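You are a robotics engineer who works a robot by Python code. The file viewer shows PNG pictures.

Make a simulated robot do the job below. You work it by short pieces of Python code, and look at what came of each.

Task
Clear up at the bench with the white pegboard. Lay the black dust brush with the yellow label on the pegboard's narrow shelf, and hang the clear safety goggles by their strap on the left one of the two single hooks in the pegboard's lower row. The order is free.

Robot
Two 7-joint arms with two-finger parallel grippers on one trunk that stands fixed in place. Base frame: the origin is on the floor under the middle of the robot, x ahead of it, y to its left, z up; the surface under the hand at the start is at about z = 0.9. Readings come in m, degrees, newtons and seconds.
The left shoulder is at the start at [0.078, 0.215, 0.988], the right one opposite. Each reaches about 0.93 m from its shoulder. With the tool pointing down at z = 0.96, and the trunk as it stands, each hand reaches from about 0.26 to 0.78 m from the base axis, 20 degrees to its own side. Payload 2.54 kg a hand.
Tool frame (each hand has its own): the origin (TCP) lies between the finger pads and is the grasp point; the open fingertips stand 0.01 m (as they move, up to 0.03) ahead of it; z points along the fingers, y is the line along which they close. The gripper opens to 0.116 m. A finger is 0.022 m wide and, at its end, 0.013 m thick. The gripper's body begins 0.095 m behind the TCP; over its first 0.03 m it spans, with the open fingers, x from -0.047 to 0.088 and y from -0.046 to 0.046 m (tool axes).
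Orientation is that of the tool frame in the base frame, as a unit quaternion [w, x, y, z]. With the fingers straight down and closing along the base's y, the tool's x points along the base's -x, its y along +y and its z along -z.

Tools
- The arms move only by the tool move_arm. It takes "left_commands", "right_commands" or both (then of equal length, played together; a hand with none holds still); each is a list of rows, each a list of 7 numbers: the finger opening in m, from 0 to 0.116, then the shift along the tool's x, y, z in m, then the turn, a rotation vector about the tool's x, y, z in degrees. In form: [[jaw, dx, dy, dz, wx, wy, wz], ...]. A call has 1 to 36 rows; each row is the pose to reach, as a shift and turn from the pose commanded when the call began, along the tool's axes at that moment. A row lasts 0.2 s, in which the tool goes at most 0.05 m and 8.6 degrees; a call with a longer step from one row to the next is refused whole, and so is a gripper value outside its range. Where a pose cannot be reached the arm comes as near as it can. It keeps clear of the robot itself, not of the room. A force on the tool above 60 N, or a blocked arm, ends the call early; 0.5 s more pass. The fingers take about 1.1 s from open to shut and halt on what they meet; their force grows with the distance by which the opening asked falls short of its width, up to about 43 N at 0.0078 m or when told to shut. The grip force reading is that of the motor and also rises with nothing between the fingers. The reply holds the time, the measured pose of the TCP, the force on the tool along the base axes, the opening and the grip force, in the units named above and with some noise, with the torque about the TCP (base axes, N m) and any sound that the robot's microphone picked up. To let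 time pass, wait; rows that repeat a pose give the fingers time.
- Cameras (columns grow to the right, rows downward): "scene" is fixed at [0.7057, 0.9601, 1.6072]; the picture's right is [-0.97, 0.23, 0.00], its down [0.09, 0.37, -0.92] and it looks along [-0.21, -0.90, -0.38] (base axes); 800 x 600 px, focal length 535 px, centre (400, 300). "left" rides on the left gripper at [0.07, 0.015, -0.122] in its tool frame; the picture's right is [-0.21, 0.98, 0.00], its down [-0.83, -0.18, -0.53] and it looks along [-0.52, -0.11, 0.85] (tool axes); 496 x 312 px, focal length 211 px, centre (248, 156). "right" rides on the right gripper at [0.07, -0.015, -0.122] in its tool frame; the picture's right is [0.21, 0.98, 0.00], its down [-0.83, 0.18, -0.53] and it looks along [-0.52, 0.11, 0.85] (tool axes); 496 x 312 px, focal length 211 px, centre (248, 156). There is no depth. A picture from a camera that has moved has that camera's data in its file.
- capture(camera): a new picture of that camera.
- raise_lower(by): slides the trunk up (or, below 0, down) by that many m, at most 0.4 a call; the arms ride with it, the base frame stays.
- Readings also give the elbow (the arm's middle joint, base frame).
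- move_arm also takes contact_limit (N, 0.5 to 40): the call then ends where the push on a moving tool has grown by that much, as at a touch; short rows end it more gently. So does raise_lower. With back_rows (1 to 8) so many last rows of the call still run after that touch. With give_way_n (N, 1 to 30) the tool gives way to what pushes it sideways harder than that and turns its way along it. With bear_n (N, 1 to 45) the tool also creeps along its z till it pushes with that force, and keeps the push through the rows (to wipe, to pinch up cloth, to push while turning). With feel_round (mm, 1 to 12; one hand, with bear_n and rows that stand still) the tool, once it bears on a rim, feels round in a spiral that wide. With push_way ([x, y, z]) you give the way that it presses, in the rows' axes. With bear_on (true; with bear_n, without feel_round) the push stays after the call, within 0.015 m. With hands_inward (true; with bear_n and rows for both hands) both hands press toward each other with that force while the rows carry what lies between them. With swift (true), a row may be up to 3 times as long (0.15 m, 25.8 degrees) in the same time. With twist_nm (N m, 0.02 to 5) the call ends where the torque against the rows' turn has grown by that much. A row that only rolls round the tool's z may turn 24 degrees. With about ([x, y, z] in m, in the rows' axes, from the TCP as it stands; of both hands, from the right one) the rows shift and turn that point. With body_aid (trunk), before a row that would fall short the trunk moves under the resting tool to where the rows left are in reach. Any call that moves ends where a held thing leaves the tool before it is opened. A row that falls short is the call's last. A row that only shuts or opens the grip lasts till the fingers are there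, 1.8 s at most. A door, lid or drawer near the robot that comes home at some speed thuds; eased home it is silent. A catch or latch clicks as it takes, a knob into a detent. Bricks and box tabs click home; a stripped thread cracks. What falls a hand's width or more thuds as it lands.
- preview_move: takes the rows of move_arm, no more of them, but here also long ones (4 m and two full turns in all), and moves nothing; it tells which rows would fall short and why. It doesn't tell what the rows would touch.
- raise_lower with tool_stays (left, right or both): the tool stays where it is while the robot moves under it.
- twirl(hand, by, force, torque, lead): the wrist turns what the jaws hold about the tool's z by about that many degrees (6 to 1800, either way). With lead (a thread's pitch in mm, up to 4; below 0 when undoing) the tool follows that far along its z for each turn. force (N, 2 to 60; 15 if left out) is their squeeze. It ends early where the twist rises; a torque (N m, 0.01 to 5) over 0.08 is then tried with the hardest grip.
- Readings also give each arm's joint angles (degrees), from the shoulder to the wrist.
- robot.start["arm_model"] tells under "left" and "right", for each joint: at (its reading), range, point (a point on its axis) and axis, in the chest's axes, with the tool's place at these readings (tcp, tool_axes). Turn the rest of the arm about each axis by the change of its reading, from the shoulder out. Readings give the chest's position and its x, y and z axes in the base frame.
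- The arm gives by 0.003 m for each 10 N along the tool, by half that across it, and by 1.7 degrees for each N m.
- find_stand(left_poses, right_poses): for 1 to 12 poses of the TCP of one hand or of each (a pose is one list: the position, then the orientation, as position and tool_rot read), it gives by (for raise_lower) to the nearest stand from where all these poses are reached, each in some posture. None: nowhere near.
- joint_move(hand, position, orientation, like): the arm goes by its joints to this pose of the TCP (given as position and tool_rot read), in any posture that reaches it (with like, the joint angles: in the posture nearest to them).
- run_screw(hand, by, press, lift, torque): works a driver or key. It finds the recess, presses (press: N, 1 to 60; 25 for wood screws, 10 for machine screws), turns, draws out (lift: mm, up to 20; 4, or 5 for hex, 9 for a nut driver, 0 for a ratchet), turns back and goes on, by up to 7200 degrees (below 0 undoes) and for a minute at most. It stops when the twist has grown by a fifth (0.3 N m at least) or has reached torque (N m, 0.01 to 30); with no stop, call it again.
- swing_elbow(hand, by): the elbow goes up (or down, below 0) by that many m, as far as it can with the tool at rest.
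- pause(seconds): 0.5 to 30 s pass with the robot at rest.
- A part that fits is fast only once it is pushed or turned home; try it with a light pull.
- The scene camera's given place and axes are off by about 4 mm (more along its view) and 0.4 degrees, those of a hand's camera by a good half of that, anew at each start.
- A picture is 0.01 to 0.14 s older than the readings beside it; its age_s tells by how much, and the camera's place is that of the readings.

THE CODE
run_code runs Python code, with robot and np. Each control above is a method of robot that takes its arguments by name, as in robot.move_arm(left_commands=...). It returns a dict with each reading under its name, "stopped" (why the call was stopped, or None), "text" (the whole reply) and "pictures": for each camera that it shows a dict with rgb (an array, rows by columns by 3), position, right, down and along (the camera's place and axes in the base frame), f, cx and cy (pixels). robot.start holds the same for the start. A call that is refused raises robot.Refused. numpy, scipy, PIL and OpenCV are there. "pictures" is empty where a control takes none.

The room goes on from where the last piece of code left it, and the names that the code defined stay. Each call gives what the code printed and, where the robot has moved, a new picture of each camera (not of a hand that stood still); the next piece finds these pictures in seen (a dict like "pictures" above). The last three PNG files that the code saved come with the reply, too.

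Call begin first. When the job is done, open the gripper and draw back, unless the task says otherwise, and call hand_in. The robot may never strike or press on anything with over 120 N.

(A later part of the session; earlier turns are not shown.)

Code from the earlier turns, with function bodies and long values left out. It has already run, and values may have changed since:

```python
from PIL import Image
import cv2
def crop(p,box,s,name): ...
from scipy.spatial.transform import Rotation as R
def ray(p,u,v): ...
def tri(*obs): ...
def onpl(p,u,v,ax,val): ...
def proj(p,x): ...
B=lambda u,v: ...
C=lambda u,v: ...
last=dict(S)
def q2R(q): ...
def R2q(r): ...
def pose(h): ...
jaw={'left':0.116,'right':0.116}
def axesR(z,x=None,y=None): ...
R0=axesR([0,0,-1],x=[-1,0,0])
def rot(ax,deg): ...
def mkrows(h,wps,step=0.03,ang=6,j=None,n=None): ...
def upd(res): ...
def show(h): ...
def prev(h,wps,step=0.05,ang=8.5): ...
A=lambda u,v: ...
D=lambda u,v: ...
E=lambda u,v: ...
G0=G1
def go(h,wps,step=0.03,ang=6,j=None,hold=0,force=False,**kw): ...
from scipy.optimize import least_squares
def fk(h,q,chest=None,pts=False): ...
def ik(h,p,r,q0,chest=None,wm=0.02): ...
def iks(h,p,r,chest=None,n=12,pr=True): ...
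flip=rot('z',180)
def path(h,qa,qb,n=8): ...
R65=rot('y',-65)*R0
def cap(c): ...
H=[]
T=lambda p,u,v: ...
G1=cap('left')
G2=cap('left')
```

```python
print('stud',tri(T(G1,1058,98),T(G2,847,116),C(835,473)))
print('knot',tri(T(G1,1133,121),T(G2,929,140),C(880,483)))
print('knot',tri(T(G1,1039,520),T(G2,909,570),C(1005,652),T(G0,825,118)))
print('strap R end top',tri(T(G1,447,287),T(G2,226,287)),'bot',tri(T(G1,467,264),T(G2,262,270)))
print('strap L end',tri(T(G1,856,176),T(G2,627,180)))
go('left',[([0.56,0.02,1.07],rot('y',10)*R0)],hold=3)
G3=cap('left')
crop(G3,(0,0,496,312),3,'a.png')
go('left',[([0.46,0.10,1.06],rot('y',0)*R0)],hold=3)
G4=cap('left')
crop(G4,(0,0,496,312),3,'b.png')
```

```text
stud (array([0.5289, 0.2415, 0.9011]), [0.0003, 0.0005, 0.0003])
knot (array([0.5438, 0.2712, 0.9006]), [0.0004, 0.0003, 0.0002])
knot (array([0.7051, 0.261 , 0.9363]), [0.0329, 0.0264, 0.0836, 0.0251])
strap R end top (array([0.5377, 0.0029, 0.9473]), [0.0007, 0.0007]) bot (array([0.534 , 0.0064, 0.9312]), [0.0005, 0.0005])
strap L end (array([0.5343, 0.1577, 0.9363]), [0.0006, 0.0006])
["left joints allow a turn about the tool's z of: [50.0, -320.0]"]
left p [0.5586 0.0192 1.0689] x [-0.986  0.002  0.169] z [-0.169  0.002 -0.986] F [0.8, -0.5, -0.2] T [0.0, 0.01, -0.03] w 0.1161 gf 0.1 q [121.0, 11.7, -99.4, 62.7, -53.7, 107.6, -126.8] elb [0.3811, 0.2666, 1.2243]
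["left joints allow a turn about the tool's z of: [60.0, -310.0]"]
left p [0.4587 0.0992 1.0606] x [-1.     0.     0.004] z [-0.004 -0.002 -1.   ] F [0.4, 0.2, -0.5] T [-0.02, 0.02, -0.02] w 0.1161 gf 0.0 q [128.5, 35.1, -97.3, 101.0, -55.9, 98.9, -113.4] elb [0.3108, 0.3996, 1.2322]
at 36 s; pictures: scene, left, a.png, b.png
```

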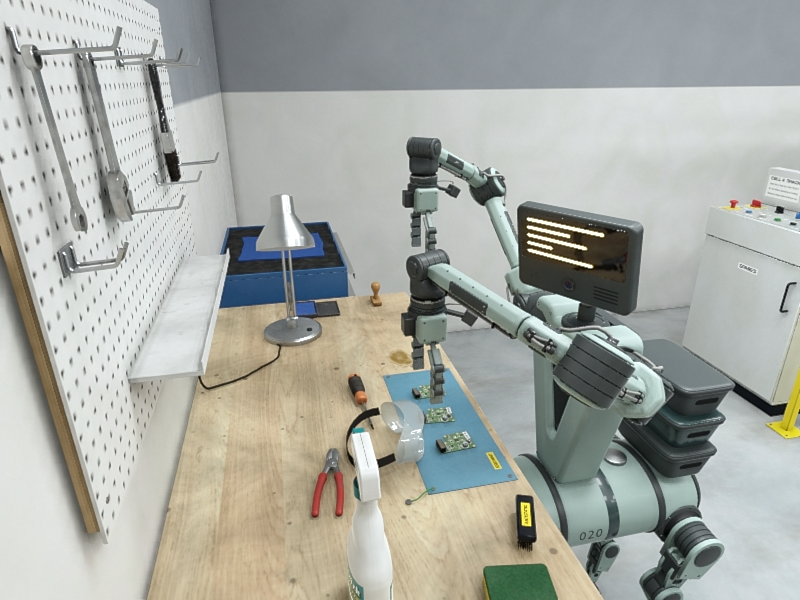

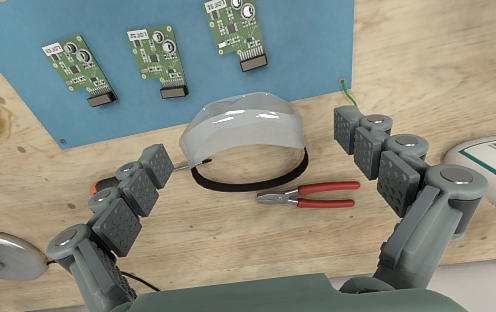

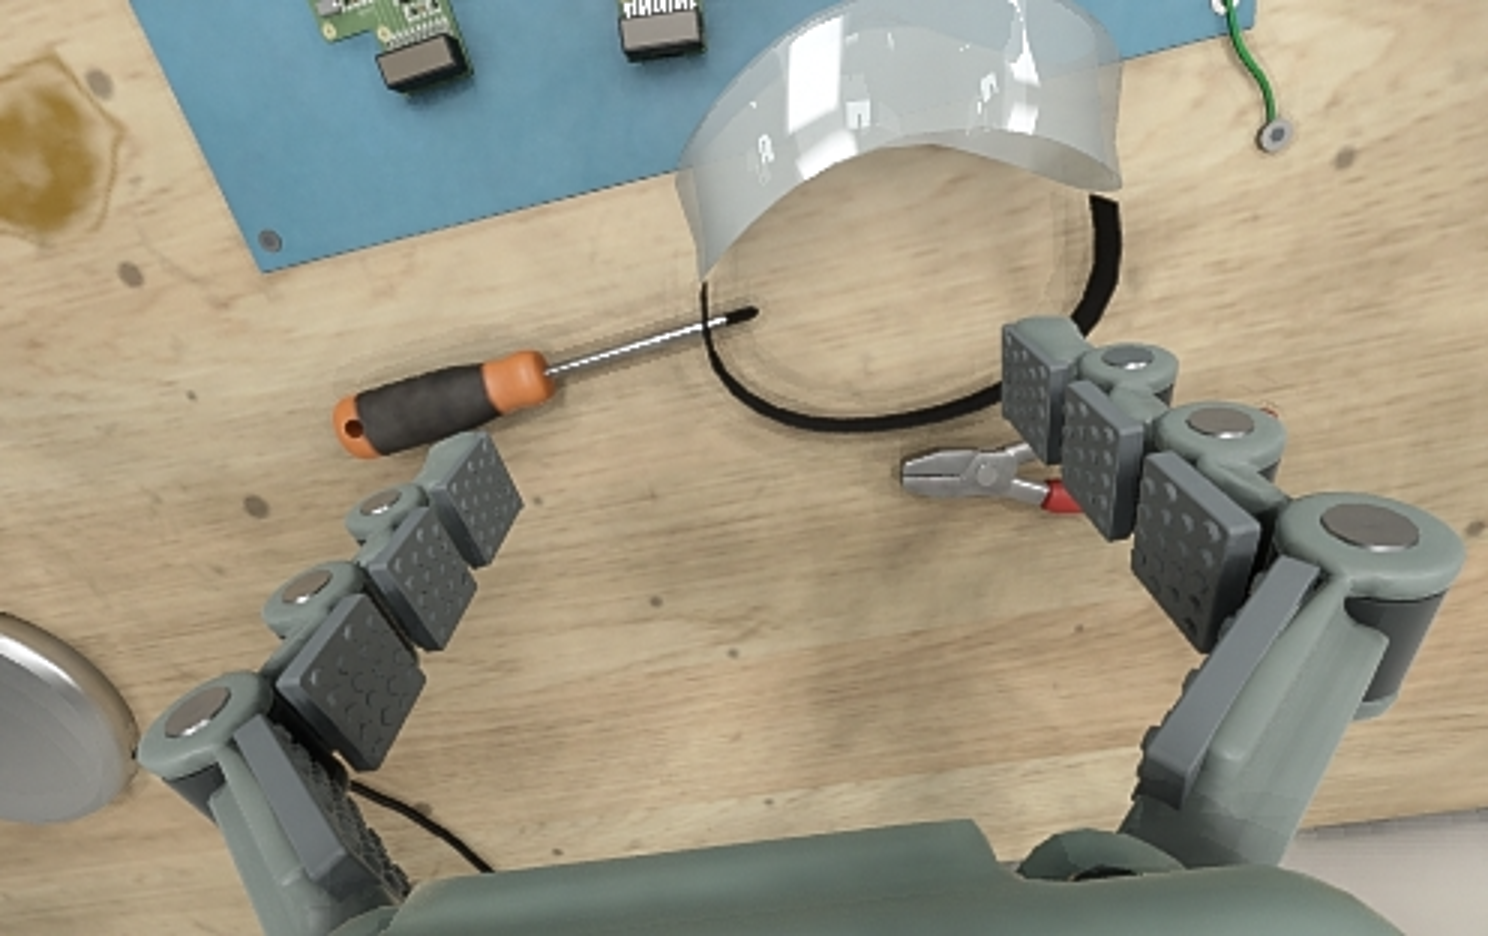

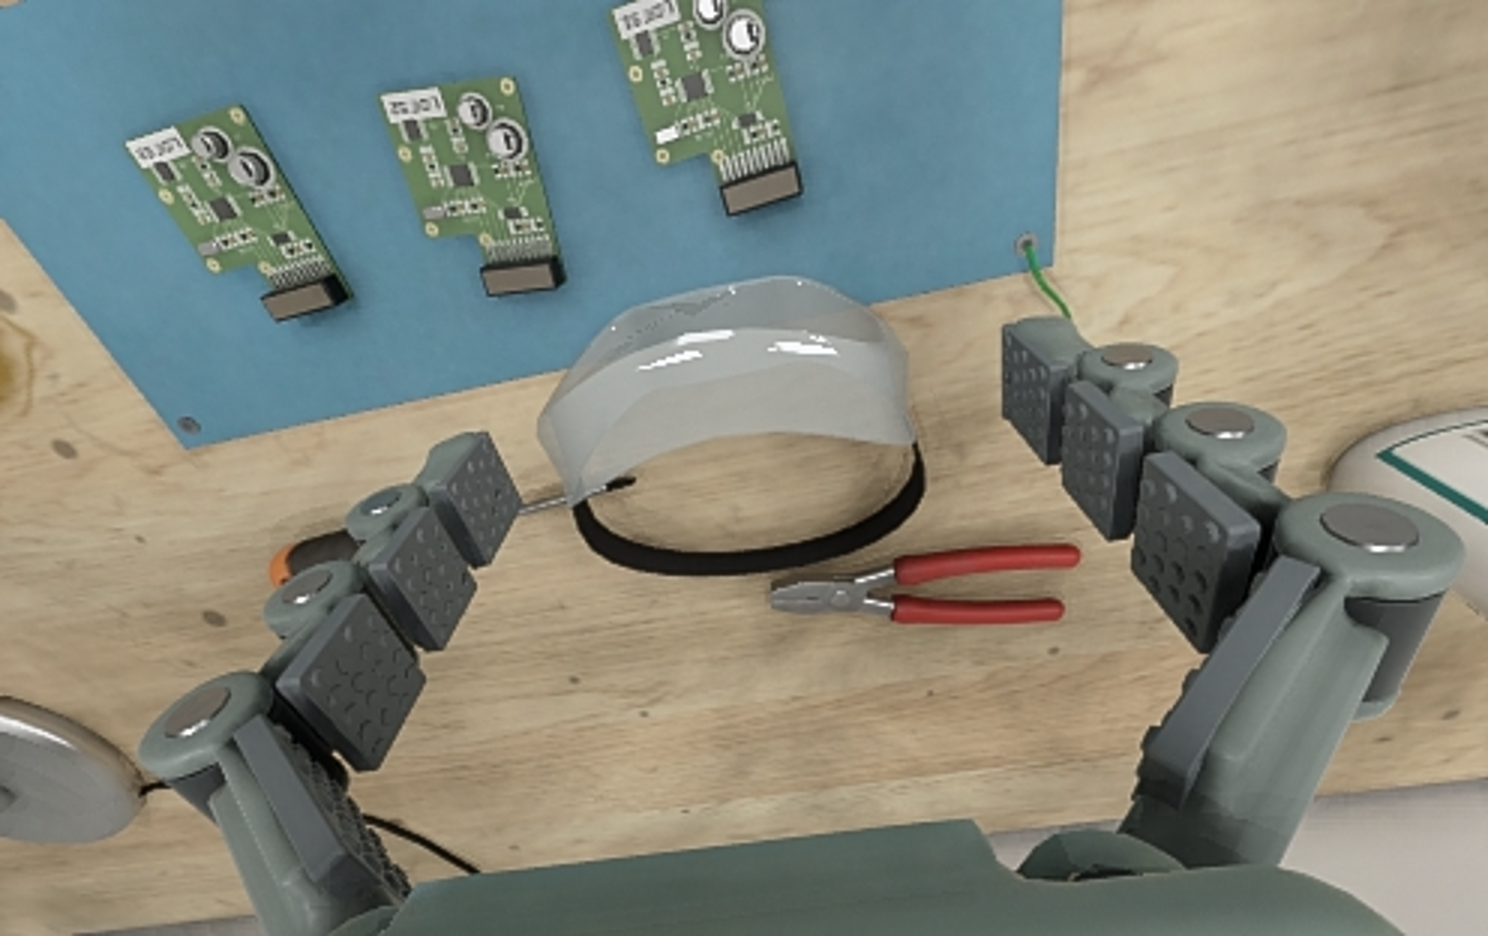

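```python
def projN(p,X):
    d=X-np.array(p['position']);z=d@np.array(p['along'])
    return np.c_[p['cx']+p['f']*(d@np.array(p['right']))/z,p['cy']+p['f']*(d@np.array(p['down']))/z]
from scipy.ndimage import map_coordinates
def samp(p,X):
    uv=projN(p,X);g=np.asarray(p['rgb']).astype(float).max(2)
    return map_coordinates(g,[uv[:,1]-.5,uv[:,0]-.5],order=1,cval=255)
gx,gy,gz=np.meshgrid(np.arange(.52,.64,.001),np.arange(-.01,.18,.001),np.arange(.90,.97,.001),indexing='ij')
X=np.c_[gx.ravel(),gy.ravel(),gz.ravel()]
m=np.ones(len(X),bool)
for p in (G1,G2,G3,G4): m&=samp(p,X)<95
Xs=X[m];print(len(Xs))
c=np.array([0.536,0.081])
an=np.degrees(np.arctan2(Xs[:,1]-c[1],Xs[:,0]-c[0]))
for a in range(-90,91,10):
    s=Xs[np.abs(an-a)<2.5]
    if len(s): print(a,len(s),s.mean(0),'z',s[:,2].min().round(3),s[:,2].max().round(3))
print('strap L end top',tri(T(G3,1117,202),T(G1,858,177),T(G2,630,180)),'bot',tri(T(G3,1090,194),T(G1,852,176),T(G2,622,182)))
for z in (0.96,0.97,0.98): print(z,[onpl(G4,u/3,v/3,2,z) for u,v in [(700,335),(750,433),(540,425),(908,355)]])
print([onpl(G4,u/3,v/3,2,0.905) for u,v in [(790,277),(625,312)]])
```

```text
30821
-90 28 [0.5385 0.0043 0.9461] z 0.943 0.95
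-80 1050 [0.549  0.0072 0.9442] z 0.907 0.969
-70 782 [0.5654 0.0012 0.9321] z 0.915 0.949
-60 1147 [0.5797 0.0058 0.9262] z 0.907 0.945
-50 1533 [0.5922 0.0141 0.9198] z 0.9 0.94
-40 1682 [0.6019 0.0258 0.9165] z 0.9 0.938
-30 1597 [0.6086 0.039  0.9146] z 0.9 0.935
-20 1344 [0.6131 0.0529 0.9135] z 0.9 0.934
-10 1138 [0.616  0.0669 0.9125] z 0.9 0.931
0 1152 [0.6171 0.0811 0.9132] z 0.9 0.946
10 1239 [0.6166 0.095  0.916 ] z 0.9 0.944
20 884 [0.6147 0.1095 0.9149] z 0.9 0.938
30 492 [0.6127 0.1252 0.9153] z 0.9 0.958
40 254 [0.6036 0.1373 0.915 ] z 0.902 0.929
60 386 [0.5797 0.1567 0.9276] z 0.917 0.938
70 384 [0.565  0.161  0.9331] z 0.922 0.944
80 280 [0.5501 0.1607 0.9375] z 0.925 0.947
90 19 [0.5384 0.1584 0.9461] z 0.943 0.949
strap L end top (array([0.5349, 0.1593, 0.9436]), [0.0017, 0.0024, 0.0008]) bot (array([0.5336, 0.1558, 0.9343]), [0.0016, 0.0011, 0.0016])
0.96 [array([0.4664, 0.0827, 0.96  ]), array([0.5101, 0.092 , 0.96  ]), array([0.4889, 0.0114, 0.96  ]), array([0.4904, 0.1563, 0.96  ])]
0.97 [array([0.463 , 0.0842, 0.97  ]), array([0.5048, 0.0931, 0.97  ]), array([0.4845, 0.0161, 0.97  ]), array([0.4859, 0.1545, 0.97  ])]
0.98 [array([0.4596, 0.0858, 0.98  ]), array([0.4994, 0.0942, 0.98  ]), array([0.48  , 0.0208, 0.98  ]), array([0.4814, 0.1527, 0.98  ])]
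[array([0.468 , 0.1191, 0.905 ]), array([0.4675, 0.0443, 0.905 ])]
at 36 s; pictures: none, as the robot has not moved
```

```python
from scipy.optimize import minimize
def band(par,th,hh):
    cx,cy,cz,yaw,pit,rol,a,b,h,t0=par
    Rg=R.from_euler('zyx',[yaw,pit,rol],degrees=True)
    Rg=rot('z',yaw)*rot('y',pit)*rot('x',rol)
    TH,HH=np.meshgrid(th,hh,indexing='ij')
    s=np.sin(np.radians(t0))
    ang=TH*np.radians(90+t0)
    L=np.c_[(b*(np.cos(ang)+s)/(1+s)).ravel(),(a*np.sin(ang)).ravel(),(HH*h/2).ravel()]
    return Rg.apply(L)+[cx,cy,cz]
def edges_pts(p,box,seed):
    g=np.asarray(p['rgb']).astype(np.float32).max(2)
    g=cv2.resize(g,None,fx=4,fy=4,interpolation=cv2.INTER_CUBIC)
    m=(g<100).astype(np.uint8)
    n,lab=cv2.connectedComponents(m)
    return (lab==lab[int(seed[1]*4/3),int(seed[0]*4/3)])
views=[(G1,(650,400)),(G2,(400,410)),(G3,(850,424)),(G4,(720,563))]
masks=[edges_pts(p,None,s) for p,s in views]
def render(p,par):
    th=np.linspace(-1,1,61)
    P=band(par,th,np.array([-1,1])).reshape(-1,2,3)
    im=np.zeros((312*4,496*4),np.uint8)
    a=projN(p,P[:,0])*4-.5;b=projN(p,P[:,1])*4-.5
    for i in range(60):
        poly=np.array([a[i],a[i+1],b[i+1],b[i]])
        cv2.fillConvexPoly(im,np.round(poly*16).astype(np.int32),255,lineType=cv2.LINE_8,shift=4)
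    return im>0
# signed distance cost on both band edges
from scipy.ndimage import distance_transform_edt as edt
sds=[edt(~m)-edt(m) for m in masks]
def res_(par):
    th=np.linspace(-.97,.97,50);out=[]
    for (p,s),sd in zip(views,sds):
        P=band(par,th,np.array([-1,1]));uv=projN(p,P)*4-.5
        out.append(map_coordinates(sd,[uv[:,1],uv[:,0]],order=1,mode='nearest')+2.0)
    e=band(par,np.array([-1,1]),np.array([0.]))
    out.append((e[0]-[0.536,0.0047,0.939])*3000);out.append((e[1]-[0.534,0.1577,0.939])*3000)
    return np.concatenate(out)
par0=[0.535,0.081,0.939,0,15,0,0.079,0.085,0.015,10]
s=least_squares(res_,par0,loss='soft_l1',f_scale=1.5,x_scale=[.01,.01,.01,5,5,5,.01,.01,.005,10])
par=s.x;print(par,np.median(np.abs(s.fun)))
print(band(par,np.linspace(-1,1,13),np.array([0.])))
ims=[]
for p in (G1,G2,G3,G4):
    im=cv2.resize(np.asarray(p['rgb']),None,fx=4,fy=4,interpolation=cv2.INTER_CUBIC).copy()
    for uv in projN(p,band(par,np.linspace(-1,1,41),np.array([-1,1])))*4: cv2.circle(im,(int(uv[0]),int(uv[1])),2,(255,0,0),-1)
    c_=projN(p,np.array([[0.57,0.08,0.93]]))[0]*4
    x0=int(max(0,c_[0]-380));y0=int(max(0,c_[1]-250));ims.append(im[y0:y0+450,x0:x0+760])
Image.fromarray(np.vstack([np.hstack(ims[:2]),np.hstack(ims[2:])])).save('a.png')
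```

```text
[ 0.5812  0.0768  0.9229 -7.0023 14.9169 -2.7781  0.0763  0.0359  0.0142 -9.7369] 2.151698717921717
[[0.573  0.0022 0.9264]
 [0.5828 0.006  0.9237]
 [0.5922 0.0138 0.921 ]
 [0.6006 0.025  0.9186]
 [0.6075 0.039  0.9164]
 [0.6126 0.0552 0.9148]
 [0.6157 0.0726 0.9136]
 [0.6165 0.0902 0.9131]
 [0.615  0.1072 0.9132]
 [0.6113 0.1226 0.914 ]
 [0.6056 0.1355 0.9153]
 [0.5982 0.1453 0.9171]
 [0.5895 0.1514 0.9194]]
at 36 s; pictures: a.png
```

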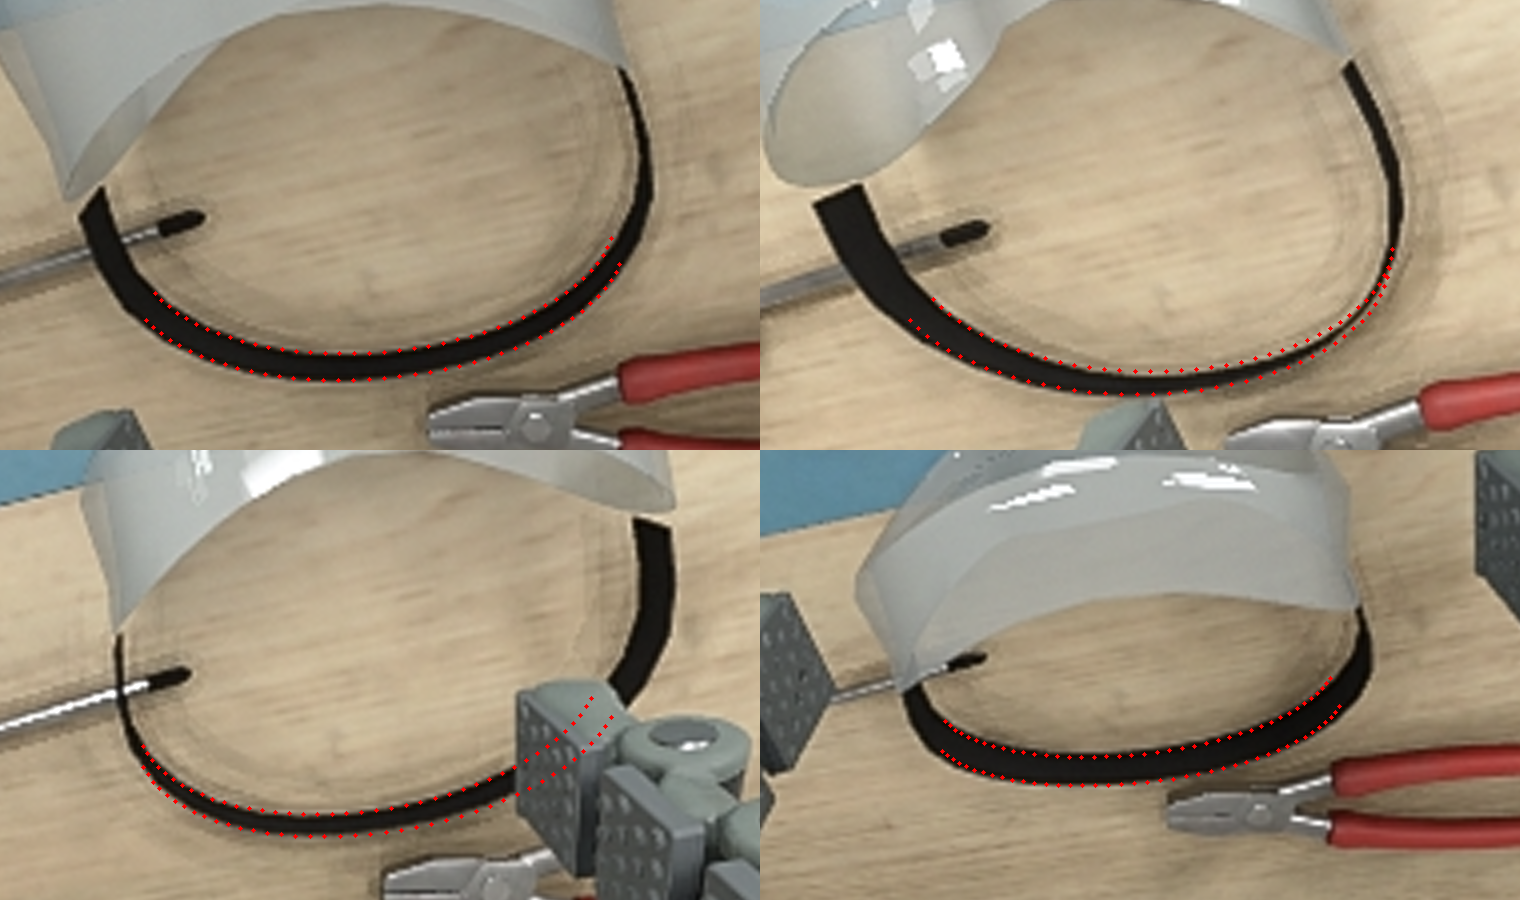

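```python
go('left',[([0.42,0.20,1.08],R0),([0.35,0.28,1.06],R0)],hold=3)
B1=cap('left');crop(B1,(0,0,496,312),3,'a.png')
go('left',[([0.33,0.39,1.06],R0)],hold=3)
B2=cap('left');crop(B2,(0,0,496,312),3,'b.png')
```

```text
["left joints allow a turn about the tool's z of: [50.0, -300.0]"]
left p [0.3499 0.2804 1.0605] x [-1.  0. -0.] z [ 0.    -0.002 -1.   ] F [0.3, 0.3, -0.7] T [0.0, -0.02, 0.01] w 0.1161 gf 0.2 q [137.4, 69.3, -95.8, 121.2, -53.9, 113.1, -121.3] elb [0.1744, 0.5354, 1.154]
NOT RUN: left hand would fall short: row 3, 4 (row 3: joint 1, 6 at its end (1 is at the shoulder); short by 0.011 m and 0.0 degrees; another posture of the arm reaches the last pose; with body_aid the robot looks for a place from which the rows are in reach)
Traceback (most recent call last):
  File "code21", line 4, in <module>
    go('left',[([0.33,0.39,1.06],R0)],hold=3)
    ~~^^^^^^^^^^^^^^^^^^^^^^^^^^^^^^^^^^^^^^^
  File "code7", line 8, in go
    print('NOT RUN:',t);raise RuntimeError('preview')
                        ^^^^^^^^^^^^^^^^^^^^^^^^^^^^^
RuntimeError: preview
at 38 s; pictures: scene, left, a.png
```

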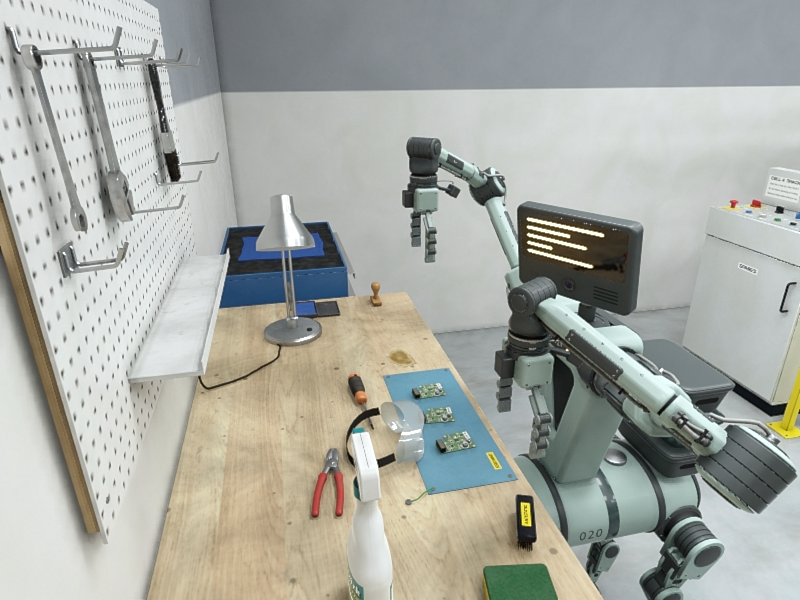

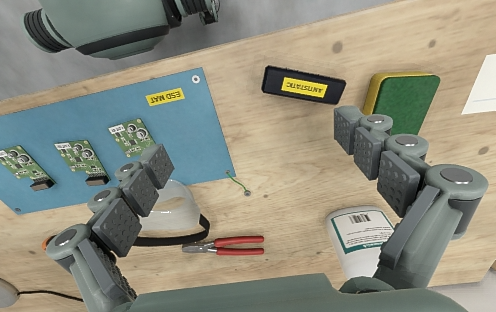

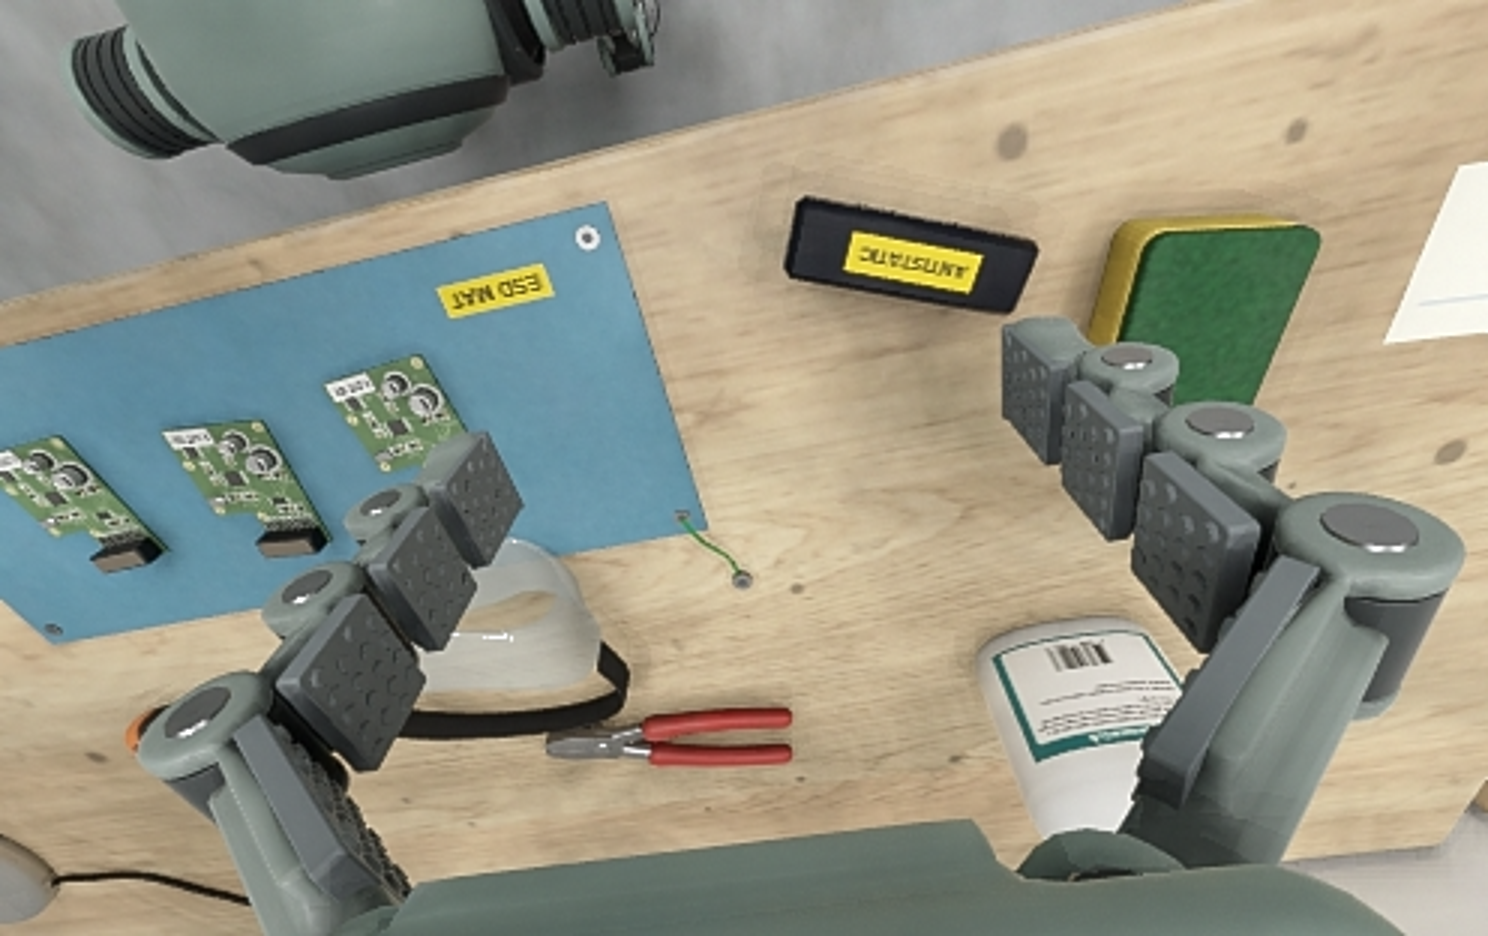

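```python
go('left',[([0.36,0.39,1.02],rot('z',-15)*rot('y',-15)*R0)],hold=3)
B2=cap('left');crop(B2,(0,0,496,312),3,'b.png')
print('label',[tri(T(B1,*a),C(*b)) for a,b in [((852,231),(965,147)),((843,271),(955,182)),((983,255),(1069,167)),((973,293),(1057,201))]])
```

```text
["left joints allow a turn about the tool's z of: [10.0, -330.0]"]
left p [0.3594 0.3911 1.0199] x [-0.933  0.25  -0.259] z [ 0.252 -0.063 -0.966] F [0.6, -0.1, 0.2] T [0.01, 0.01, 0.0] w 0.1161 gf 0.0 q [133.4, 93.7, -91.7, 125.1, -72.0, 111.0, -158.8] elb [0.0779, 0.5656, 1.0447]
label [(array([0.3389, 0.3253, 0.9373]), [0.0007, 0.0007]), (array([0.353 , 0.3202, 0.937 ]), [0.0005, 0.0005]), (array([0.3566, 0.3709, 0.9426]), [0.0005, 0.0005]), (array([0.3721, 0.3683, 0.9375]), [0.0006, 0.0006])]
at 39 s; pictures: scene, left, b.png
```

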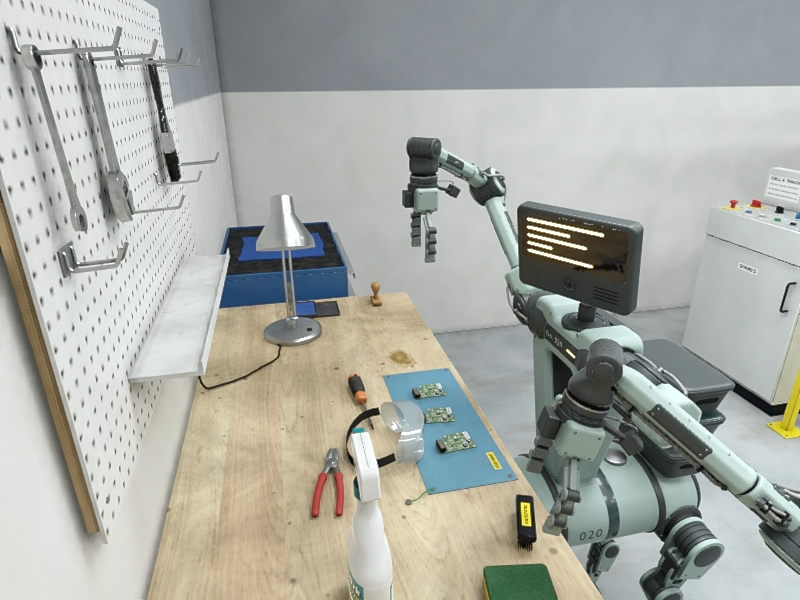

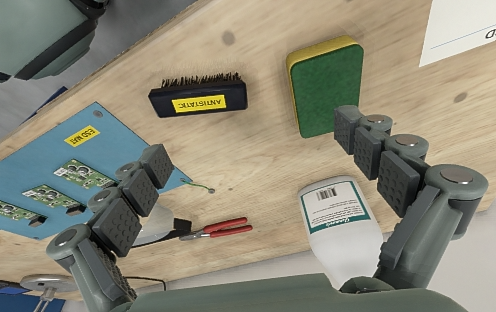

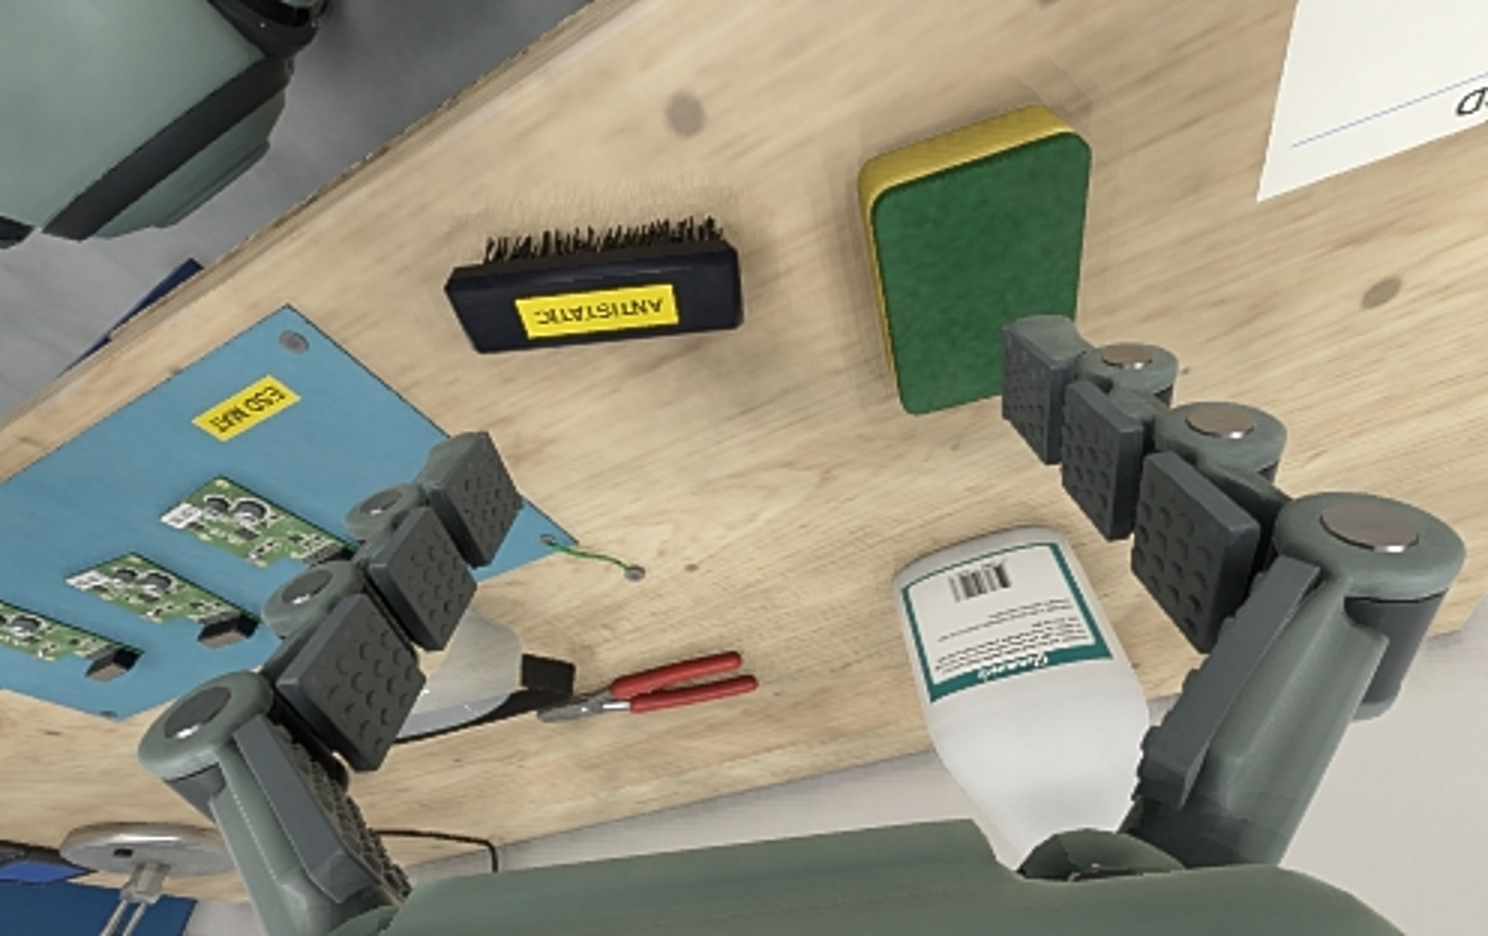

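```python
lab=[tri(T(B1,*a),C(*b),T(B2,*c)) for a,b,c in [((852,231),(965,147),(515,299)),((843,271),(955,182),(529,338)),((983,255),(1069,167),(674,284)),((973,293),(1057,201),(678,323))]]
print(lab)
LP=np.array([l[0] for l in lab]);bc=LP.mean(0);bd=(LP[2]+LP[3]-LP[0]-LP[1]);bd[2]=0;bd/=np.linalg.norm(bd);print(bc,bd,np.degrees(np.arctan2(bd[0],bd[1])))
bn=np.array([bd[1],-bd[0],0])
for p,pts in [(B1,[(795,200),(784,272),(1040,243),(1012,314)]),(B2,[(445,290),(478,352),(740,262),(742,326)])]:
    Q=np.array([onpl(p,u/3,v/3,2,bc[2]-0.003) for u,v in pts]);print((Q-bc)@bd,(Q-bc)@bn)
print('block lower edge',[ (lambda o,d:o+d*((bc-bn*0.016-o)@bn)/(d@bn))(*ray(B2,u/3,v/3)) for u,v in [(455,268),(722,238),(600,252),(600,228)]])
print('edge',onpl(B1,600/3,148/3,2,.9),onpl(B1,1150/3,12/3,2,.9),onpl(B2,400/3,140/3,2,.9))
print('sponge',[onpl(B2,u/3,v/3,2,0.928) for u,v in [(873,200),(910,412),(1085,135)]])
yawb=-np.degrees(np.arctan2(bd[0],bd[1]))
for ch in (1.048,0.9,0.8):
  for pit in (55,70):
    print('chest',ch,'pitch',pit);iks('left',bc-[0,0,0.01],rot('z',yawb)*rot('y',-pit)*R0,chest=[0.048,0,ch],n=6)
```

```text
[(array([0.3392, 0.3255, 0.9362]), [0.0006, 0.0008, 0.0002]), (array([0.3529, 0.3201, 0.9372]), [0.0006, 0.0005, 0.0002]), (array([0.3584, 0.3731, 0.937 ]), [0.0005, 0.0009, 0.0005]), (array([0.3714, 0.3676, 0.939 ]), [0.0009, 0.0005, 0.0005])]
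[0.3554 0.3466 0.9374] [0.3691 0.9294 0.    ] 21.662231904292902
[-0.0481 -0.047   0.0465  0.0467] [-0.0137  0.0125 -0.0138  0.0141]
[-0.0467 -0.0459  0.0478  0.0462] [-0.0121  0.0124 -0.0102  0.0138]
block lower edge [array([0.3246, 0.3122, 0.9284]), array([0.3564, 0.3924, 0.9288]), array([0.342 , 0.356 , 0.9288]), array([0.3414, 0.3545, 0.9121])]
edge [0.2951 0.2352 0.9   ] [0.2959 0.4449 0.9   ] [0.2921 0.3122 0.9   ]
sponge [array([0.3682, 0.439 , 0.928 ]), array([0.4606, 0.4247, 0.928 ]), array([0.3796, 0.5005, 0.928 ])]
chest 1.048 pitch 55
    none
chest 1.048 pitch 70
    none
chest 0.9 pitch 55
    [ 132.  115.  -78.  139.  -69.   81. -170.] margin 2 elbow [-0.02  0.54  0.81]
    [ -18.   65.   80.  139.  -74.   93. -166.] margin 5 elbow [0.04 0.54 0.77]
    [ 70. 139. -44. 139. -40.  45. 162.] margin 5 elbow [-0.16  0.45  1.  ]
chest 0.9 pitch 70
    [  -2.   48.   73.  144.  -79.   94. -172.] margin 0 elbow [0.08 0.49 0.68]
    [ 84. 141. -61. 144. -40.  35. 153.] margin 0 elbow [-0.18  0.45  0.94]
chest 0.8 pitch 55
    [ 117.  100.  -52.  127.  -63.   89. -163.] margin 9 elbow [0.03 0.56 0.79]
    [  -8.   82.   79.  127.  -67.   97. -160.] margin 12 elbow [0.08 0.56 0.77]
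    [ 62. 138. -24. 127. -32.  56. 166.] margin 6 elbow [-0.14  0.46  0.94]
chest 0.8 pitch 70
    [ 134.  111.  -69.  134.  -66.   75. -167.] margin 5 elbow [-0.01  0.55  0.73]
    [  -3.   70.   77.  134.  -73.   89. -162.] margin 10 elbow [0.08 0.55 0.7 ]
    [ 75. 139. -38. 134. -31.  42. 160.] margin 8 elbow [-0.16  0.45  0.88]
at 39 s; pictures: none, as the robot has not moved
```

```python
def tryik(p,r,q0,chest=None):
    q,e,mg,el=ik('left',np.array(p,float),r,q0,chest);print(np.round(p,3),q.round(0),'err %.4f margin %.0f'%(e,mg),el.round(2));return q
for P_,yw in [([0.56,0.30,0.93],0),([0.56,0.30,0.93],-15),([0.75,0.27,0.93],0),([0.76,0.10,0.93],-15)]:
    tryik(P_,rot('z',yw)*rot('y',-65)*R0*flip,[110,60,-100,120,-130,50,50])
for y,pit,yw in [(-0.04,62,-20),(-0.04,66,-20),(-0.04,70,-15),(-0.04,70,-20),(-0.06,70,-20)]:
    tryik([0.868,y,1.256],rot('z',yw)*rot('y',-pit)*R0*flip,[118,17,-89,37,-105,56,25])
print('max reach',np.linalg.norm(fk('left',[100,10,-90,2,0,0,0],pts=True)[2][5]-fk('left',[100,10,-90,2,0,0,0],pts=True)[2][1]))
s_=cap('scene');crop(s_,(380,120,500,280),6,'a.png')
pr,rr=pose('right')
im=Image.open('a.png').convert('RGB')
from PIL import ImageDraw
d=ImageDraw.Draw(im)
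for x in (-0.08,-0.06,-0.047,0,0.088):
    for z in (0,-0.095,-0.125,-0.15,-0.18,-0.235):
        u,v=(proj(s_,pr+rr.apply([x,0.0,z]))-[380,120])*6;d.ellipse([u-3,v-3,u+3,v+3],fill='red')
im.save('a.png')
```

```text
[0.56 0.3  0.93] [  16.   72.  -13.  138. -152.   65.   57.] err 0.0001 margin 6 [0.13 0.55 0.94]
[0.56 0.3  0.93] [  69.   92.  -73.  133. -140.   34.   54.] err 0.0001 margin 11 [0.09 0.57 1.05]
[0.75 0.27 0.93] [  82.   57.  -83.  103. -150.   51.   66.] err 0.0000 margin 14 [0.28 0.5  1.02]
[0.76 0.1  0.93] [  84.   41.  -86.   98. -148.   49.   64.] err 0.0000 margin 16 [0.35 0.43 1.02]
[ 0.868 -0.04   1.256] [117. -12. -81.   7. -91.  54.   2.] err 0.0091 margin 5 [0.38 0.12 1.21]
[ 0.868 -0.04   1.256] [116.  -6. -84.  19. -93.  50.  10.] err 0.0001 margin 17 [0.39 0.16 1.2 ]
[ 0.868 -0.04   1.256] [ 116.   -2.  -89.   31. -103.   47.   27.] err 0.0000 margin 21 [0.39 0.19 1.2 ]
[ 0.868 -0.04   1.256] [115.   0. -86.  32. -99.  46.  19.] err 0.0000 margin 23 [0.39 0.2  1.2 ]
[ 0.868 -0.06   1.256] [115.  -4. -86.  27. -98.  45.  18.] err 0.0000 margin 19 [0.39 0.17 1.2 ]
max reach 0.6906391388006219
at 39 s; pictures: a.png
```

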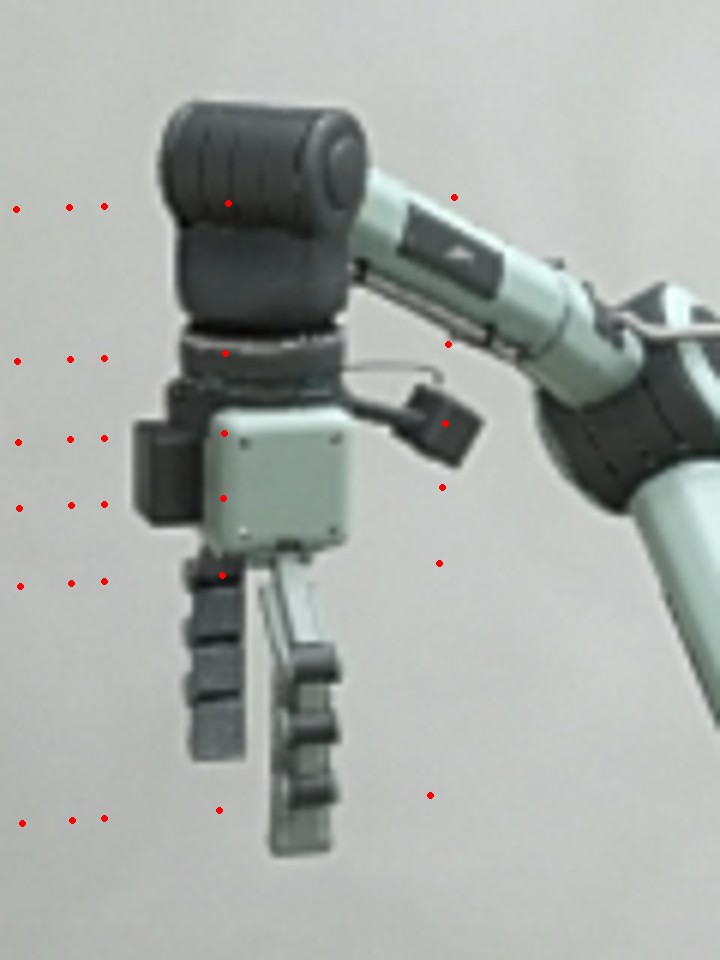

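```python
print('bottle base',[onpl(B1,u/3,v/3,2,0.905) for u,v in [(980,665),(1080,615),(1150,630)]],onpl(G2,1200/3,295/3,2,0.905))
Rb=rot('z',yawb+90)*R0
go('left',[([bc[0],bc[1],1.02],Rb)],hold=2)
FP={}
def setjaw(h,w,n=1):
    jaw[h]=w
    r=upd(robot.move_arm(**{h+'_commands':[[w,0,0,0,0,0,0]]*n}));print('jaw',r[h+'_grip_width'],'gf',r[h+'_grasp_force'],'F',r[h+'_contact_force'],r['stopped']);return r
ims=[]
for w in (0.094,0.03,0.002,0.06):
    setjaw('left',w,3);FP[w]=cap('left')
    ims.append(np.asarray(Image.fromarray(FP[w]['rgb']).crop((120,40,400,220)).resize((840,540),Image.BICUBIC)))
Image.fromarray(np.vstack([np.hstack(ims[:2]),np.hstack(ims[2:])])).save('a.png')
```

```text
bottle base [array([0.6326, 0.3764, 0.905 ]), array([0.5998, 0.4367, 0.905 ]), array([0.6224, 0.4798, 0.905 ])] [0.6258 0.3729 0.905 ]
["left joints allow a turn about the tool's z of: [100.0, -240.0]"]
left p [0.3571 0.3453 1.019 ] x [-0.367 -0.93  -0.001] z [-0.004  0.002 -1.   ] F [0.0, -0.3, -0.5] T [-0.04, 0.0, 0.05] w 0.1161 gf 0.1 q [130.8, 80.4, -95.7, 122.3, -64.0, 115.2, -64.1] elb [0.1374, 0.5568, 1.103]
jaw 0.0938 gf 0.0 F [0.0, 0.0, -1.1] None
jaw 0.03 gf 0.0 F [0.5, -0.4, -0.5] None
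jaw 0.0002 gf 33.4 F [-0.2, 0.0, -0.2] None
jaw 0.0599 gf 0.2 F [-0.7, -0.1, 0.4] None
at 49 s; pictures: scene, left, a.png
```

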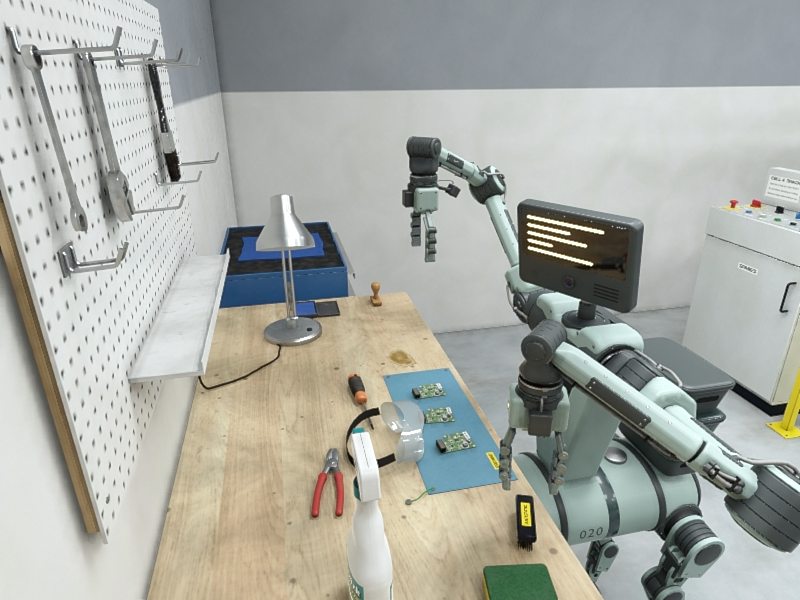

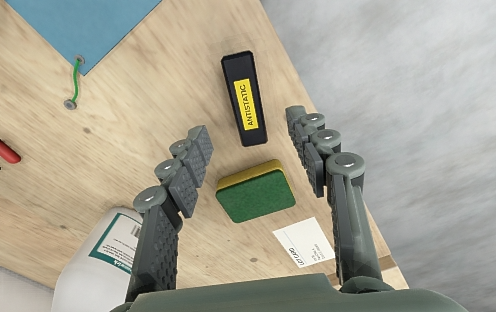

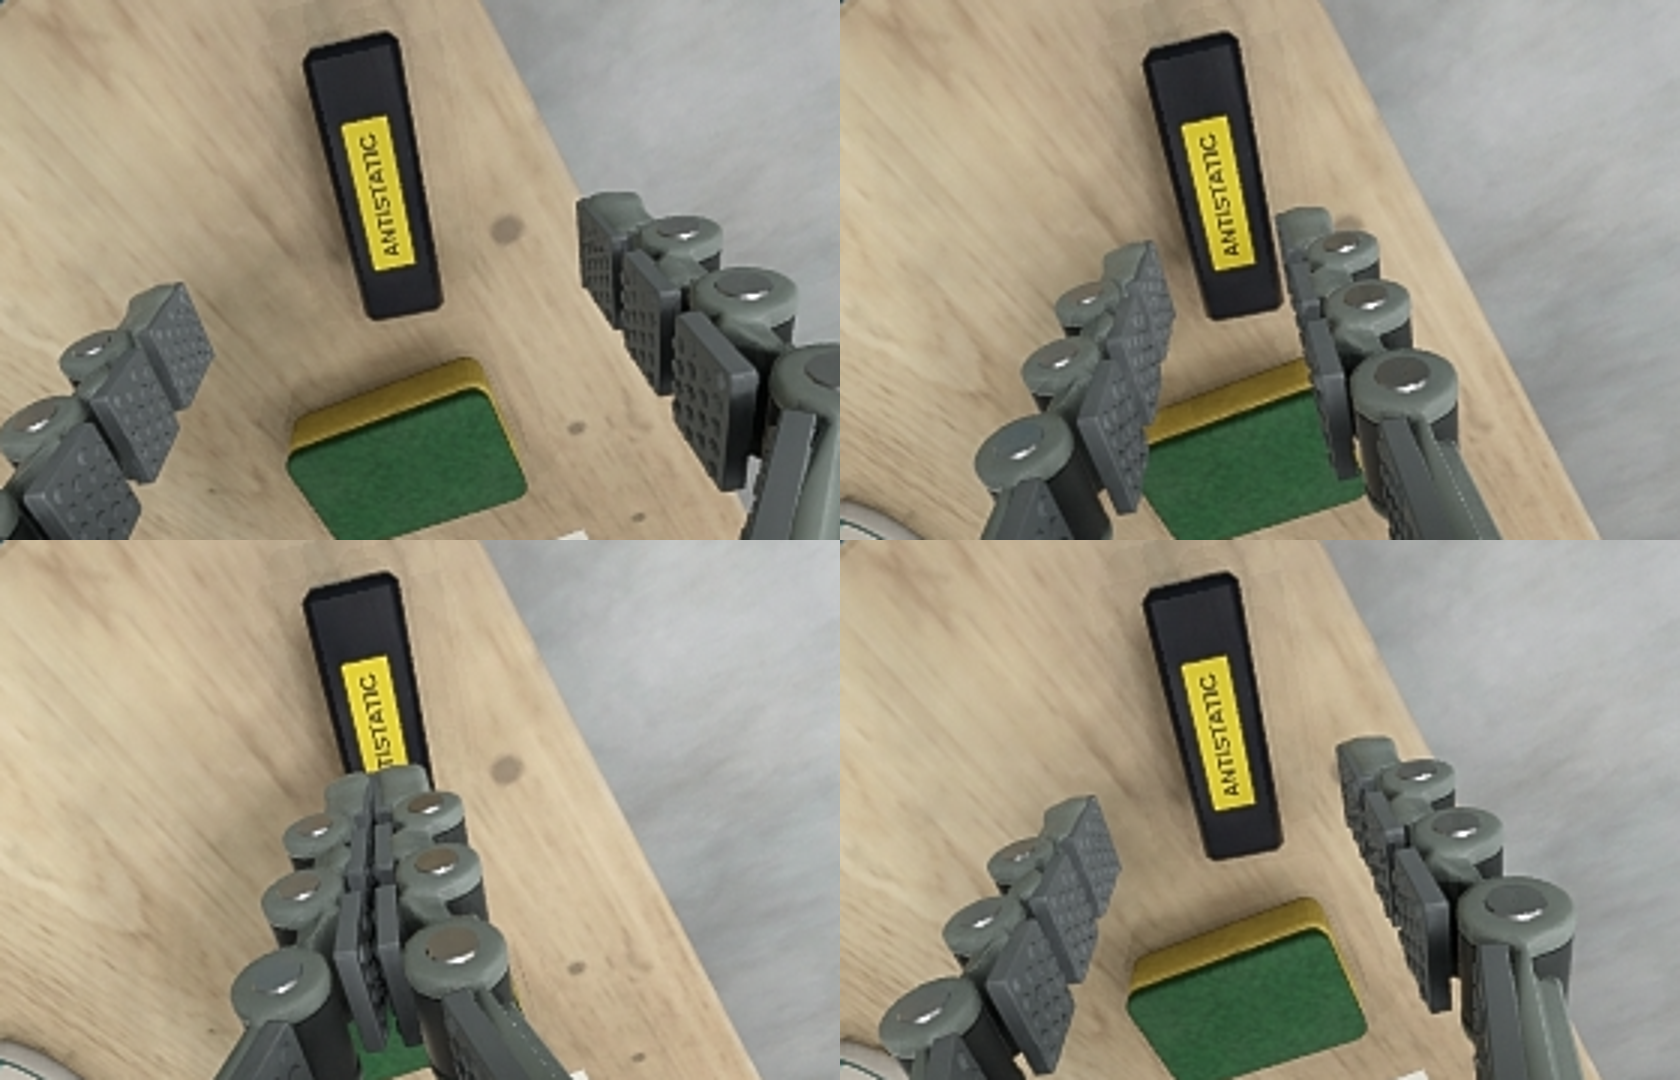

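```python
p_,r_=pose('left')
def totool(p,pp,rr):
    return dict(p,position=rr.inv().apply(np.array(p['position'])-pp),right=rr.inv().apply(p['right']),down=rr.inv().apply(p['down']),along=rr.inv().apply(p['along']))
ct=totool(FP[0.06],p_,r_);print(ct['position'],ct['along'])
cc=lambda u,v:(120+u/3,40+v/3)
for w,pts in [(0.116,[(487/3,432/3),(1003/3,325/3)]),(0.094,[cc(181,283),cc(578,203)]),(0.06,[cc(253,256),cc(497,204)]),(0.03,[cc(312,241),cc(437,214)]),(0,[cc(372,232)])]:
    print(w,[onpl(ct,u,v,0,0.011) for u,v in pts])
print('far corner',onpl(ct,523/3,503/3,0,-0.011),'pad base',onpl(ct,436/3+0,490/3,0,0.011))
print('label',[onpl(FP[0.094],*cc(u,v),2,0.9374) for u,v in [(341,125),(387,116),(375,271),(415,265)]], np.mean([onpl(FP[0.094],*cc(u,v),2,0.9374) for u,v in [(341,125),(387,116),(375,271),(415,265)]],0))
print(last['chest position'],last['chest axes'])
```

```text
[ 0.0689  0.0149 -0.1208] [-0.5206 -0.1147  0.8461]
0.116 [array([ 0.011 , -0.0603,  0.0106]), array([0.011 , 0.0597, 0.0119])]
0.094 [array([ 0.011 , -0.0498,  0.0215]), array([0.011 , 0.0479, 0.0204])]
0.06 [array([ 0.011 , -0.0324,  0.0295]), array([0.011 , 0.0307, 0.0302])]
0.03 [array([ 0.011 , -0.0169,  0.0314]), array([0.011 , 0.0158, 0.032 ])]
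0 [array([ 0.011, -0.001,  0.029])]
far corner [-0.011  -0.061   0.0121] pad base [ 0.011  -0.0629 -0.013 ]
label [array([0.3546, 0.3175, 0.9374]), array([0.3413, 0.3232, 0.9374]), array([0.3738, 0.3643, 0.9374]), array([0.361 , 0.3702, 0.9374])] [0.3577 0.3438 0.9374]
[0.0471, -0.0, 1.0552] [[1.0, 0.0, 0.0], [0.0, 1.0, 0.0], [0.0, 0.0, 1.0]]
at 49 s; pictures: none, as the robot has not moved
```

```python
bc2=np.array([0.3565,0.3452])
go('left',[([*bc2,0.975],Rb)],hold=1)
go('left',[([*bc2,0.948],Rb)],hold=1,contact_limit=5)
setjaw('left',0.035,2)
setjaw('left',0.023,3)
```

```text
["left joints allow a turn about the tool's z of: [100.0, -230.0]"]
left p [0.3562 0.3457 0.9763] x [-0.367 -0.93  -0.001] z [ 0.003 -0.001 -1.   ] F [-0.4, -0.5, 0.7] T [0.03, 0.0, 0.02] w 0.0599 gf 0.1 q [126.3, 84.2, -97.2, 126.6, -69.0, 110.5, -65.4] elb [0.1255, 0.5593, 1.0863]
["left joints allow a turn about the tool's z of: [100.0, -230.0]"]
left p [0.3565 0.3449 0.9503] x [-0.375 -0.927  0.001] z [ 0.001 -0.002 -1.   ] F [-0.5, 0.5, 0.1] T [0.0, -0.01, 0.01] w 0.0599 gf 0.1 q [123.5, 85.8, -98.5, 128.8, -72.1, 107.5, -66.4] elb [0.1167, 0.5617, 1.0755]
jaw 0.0348 gf 0.1 F [0.8, -0.5, 0.4] None
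jaw 0.0229 gf 0.1 F [0.1, -0.3, -0.2] None
at 54 s; pictures: scene, left
```

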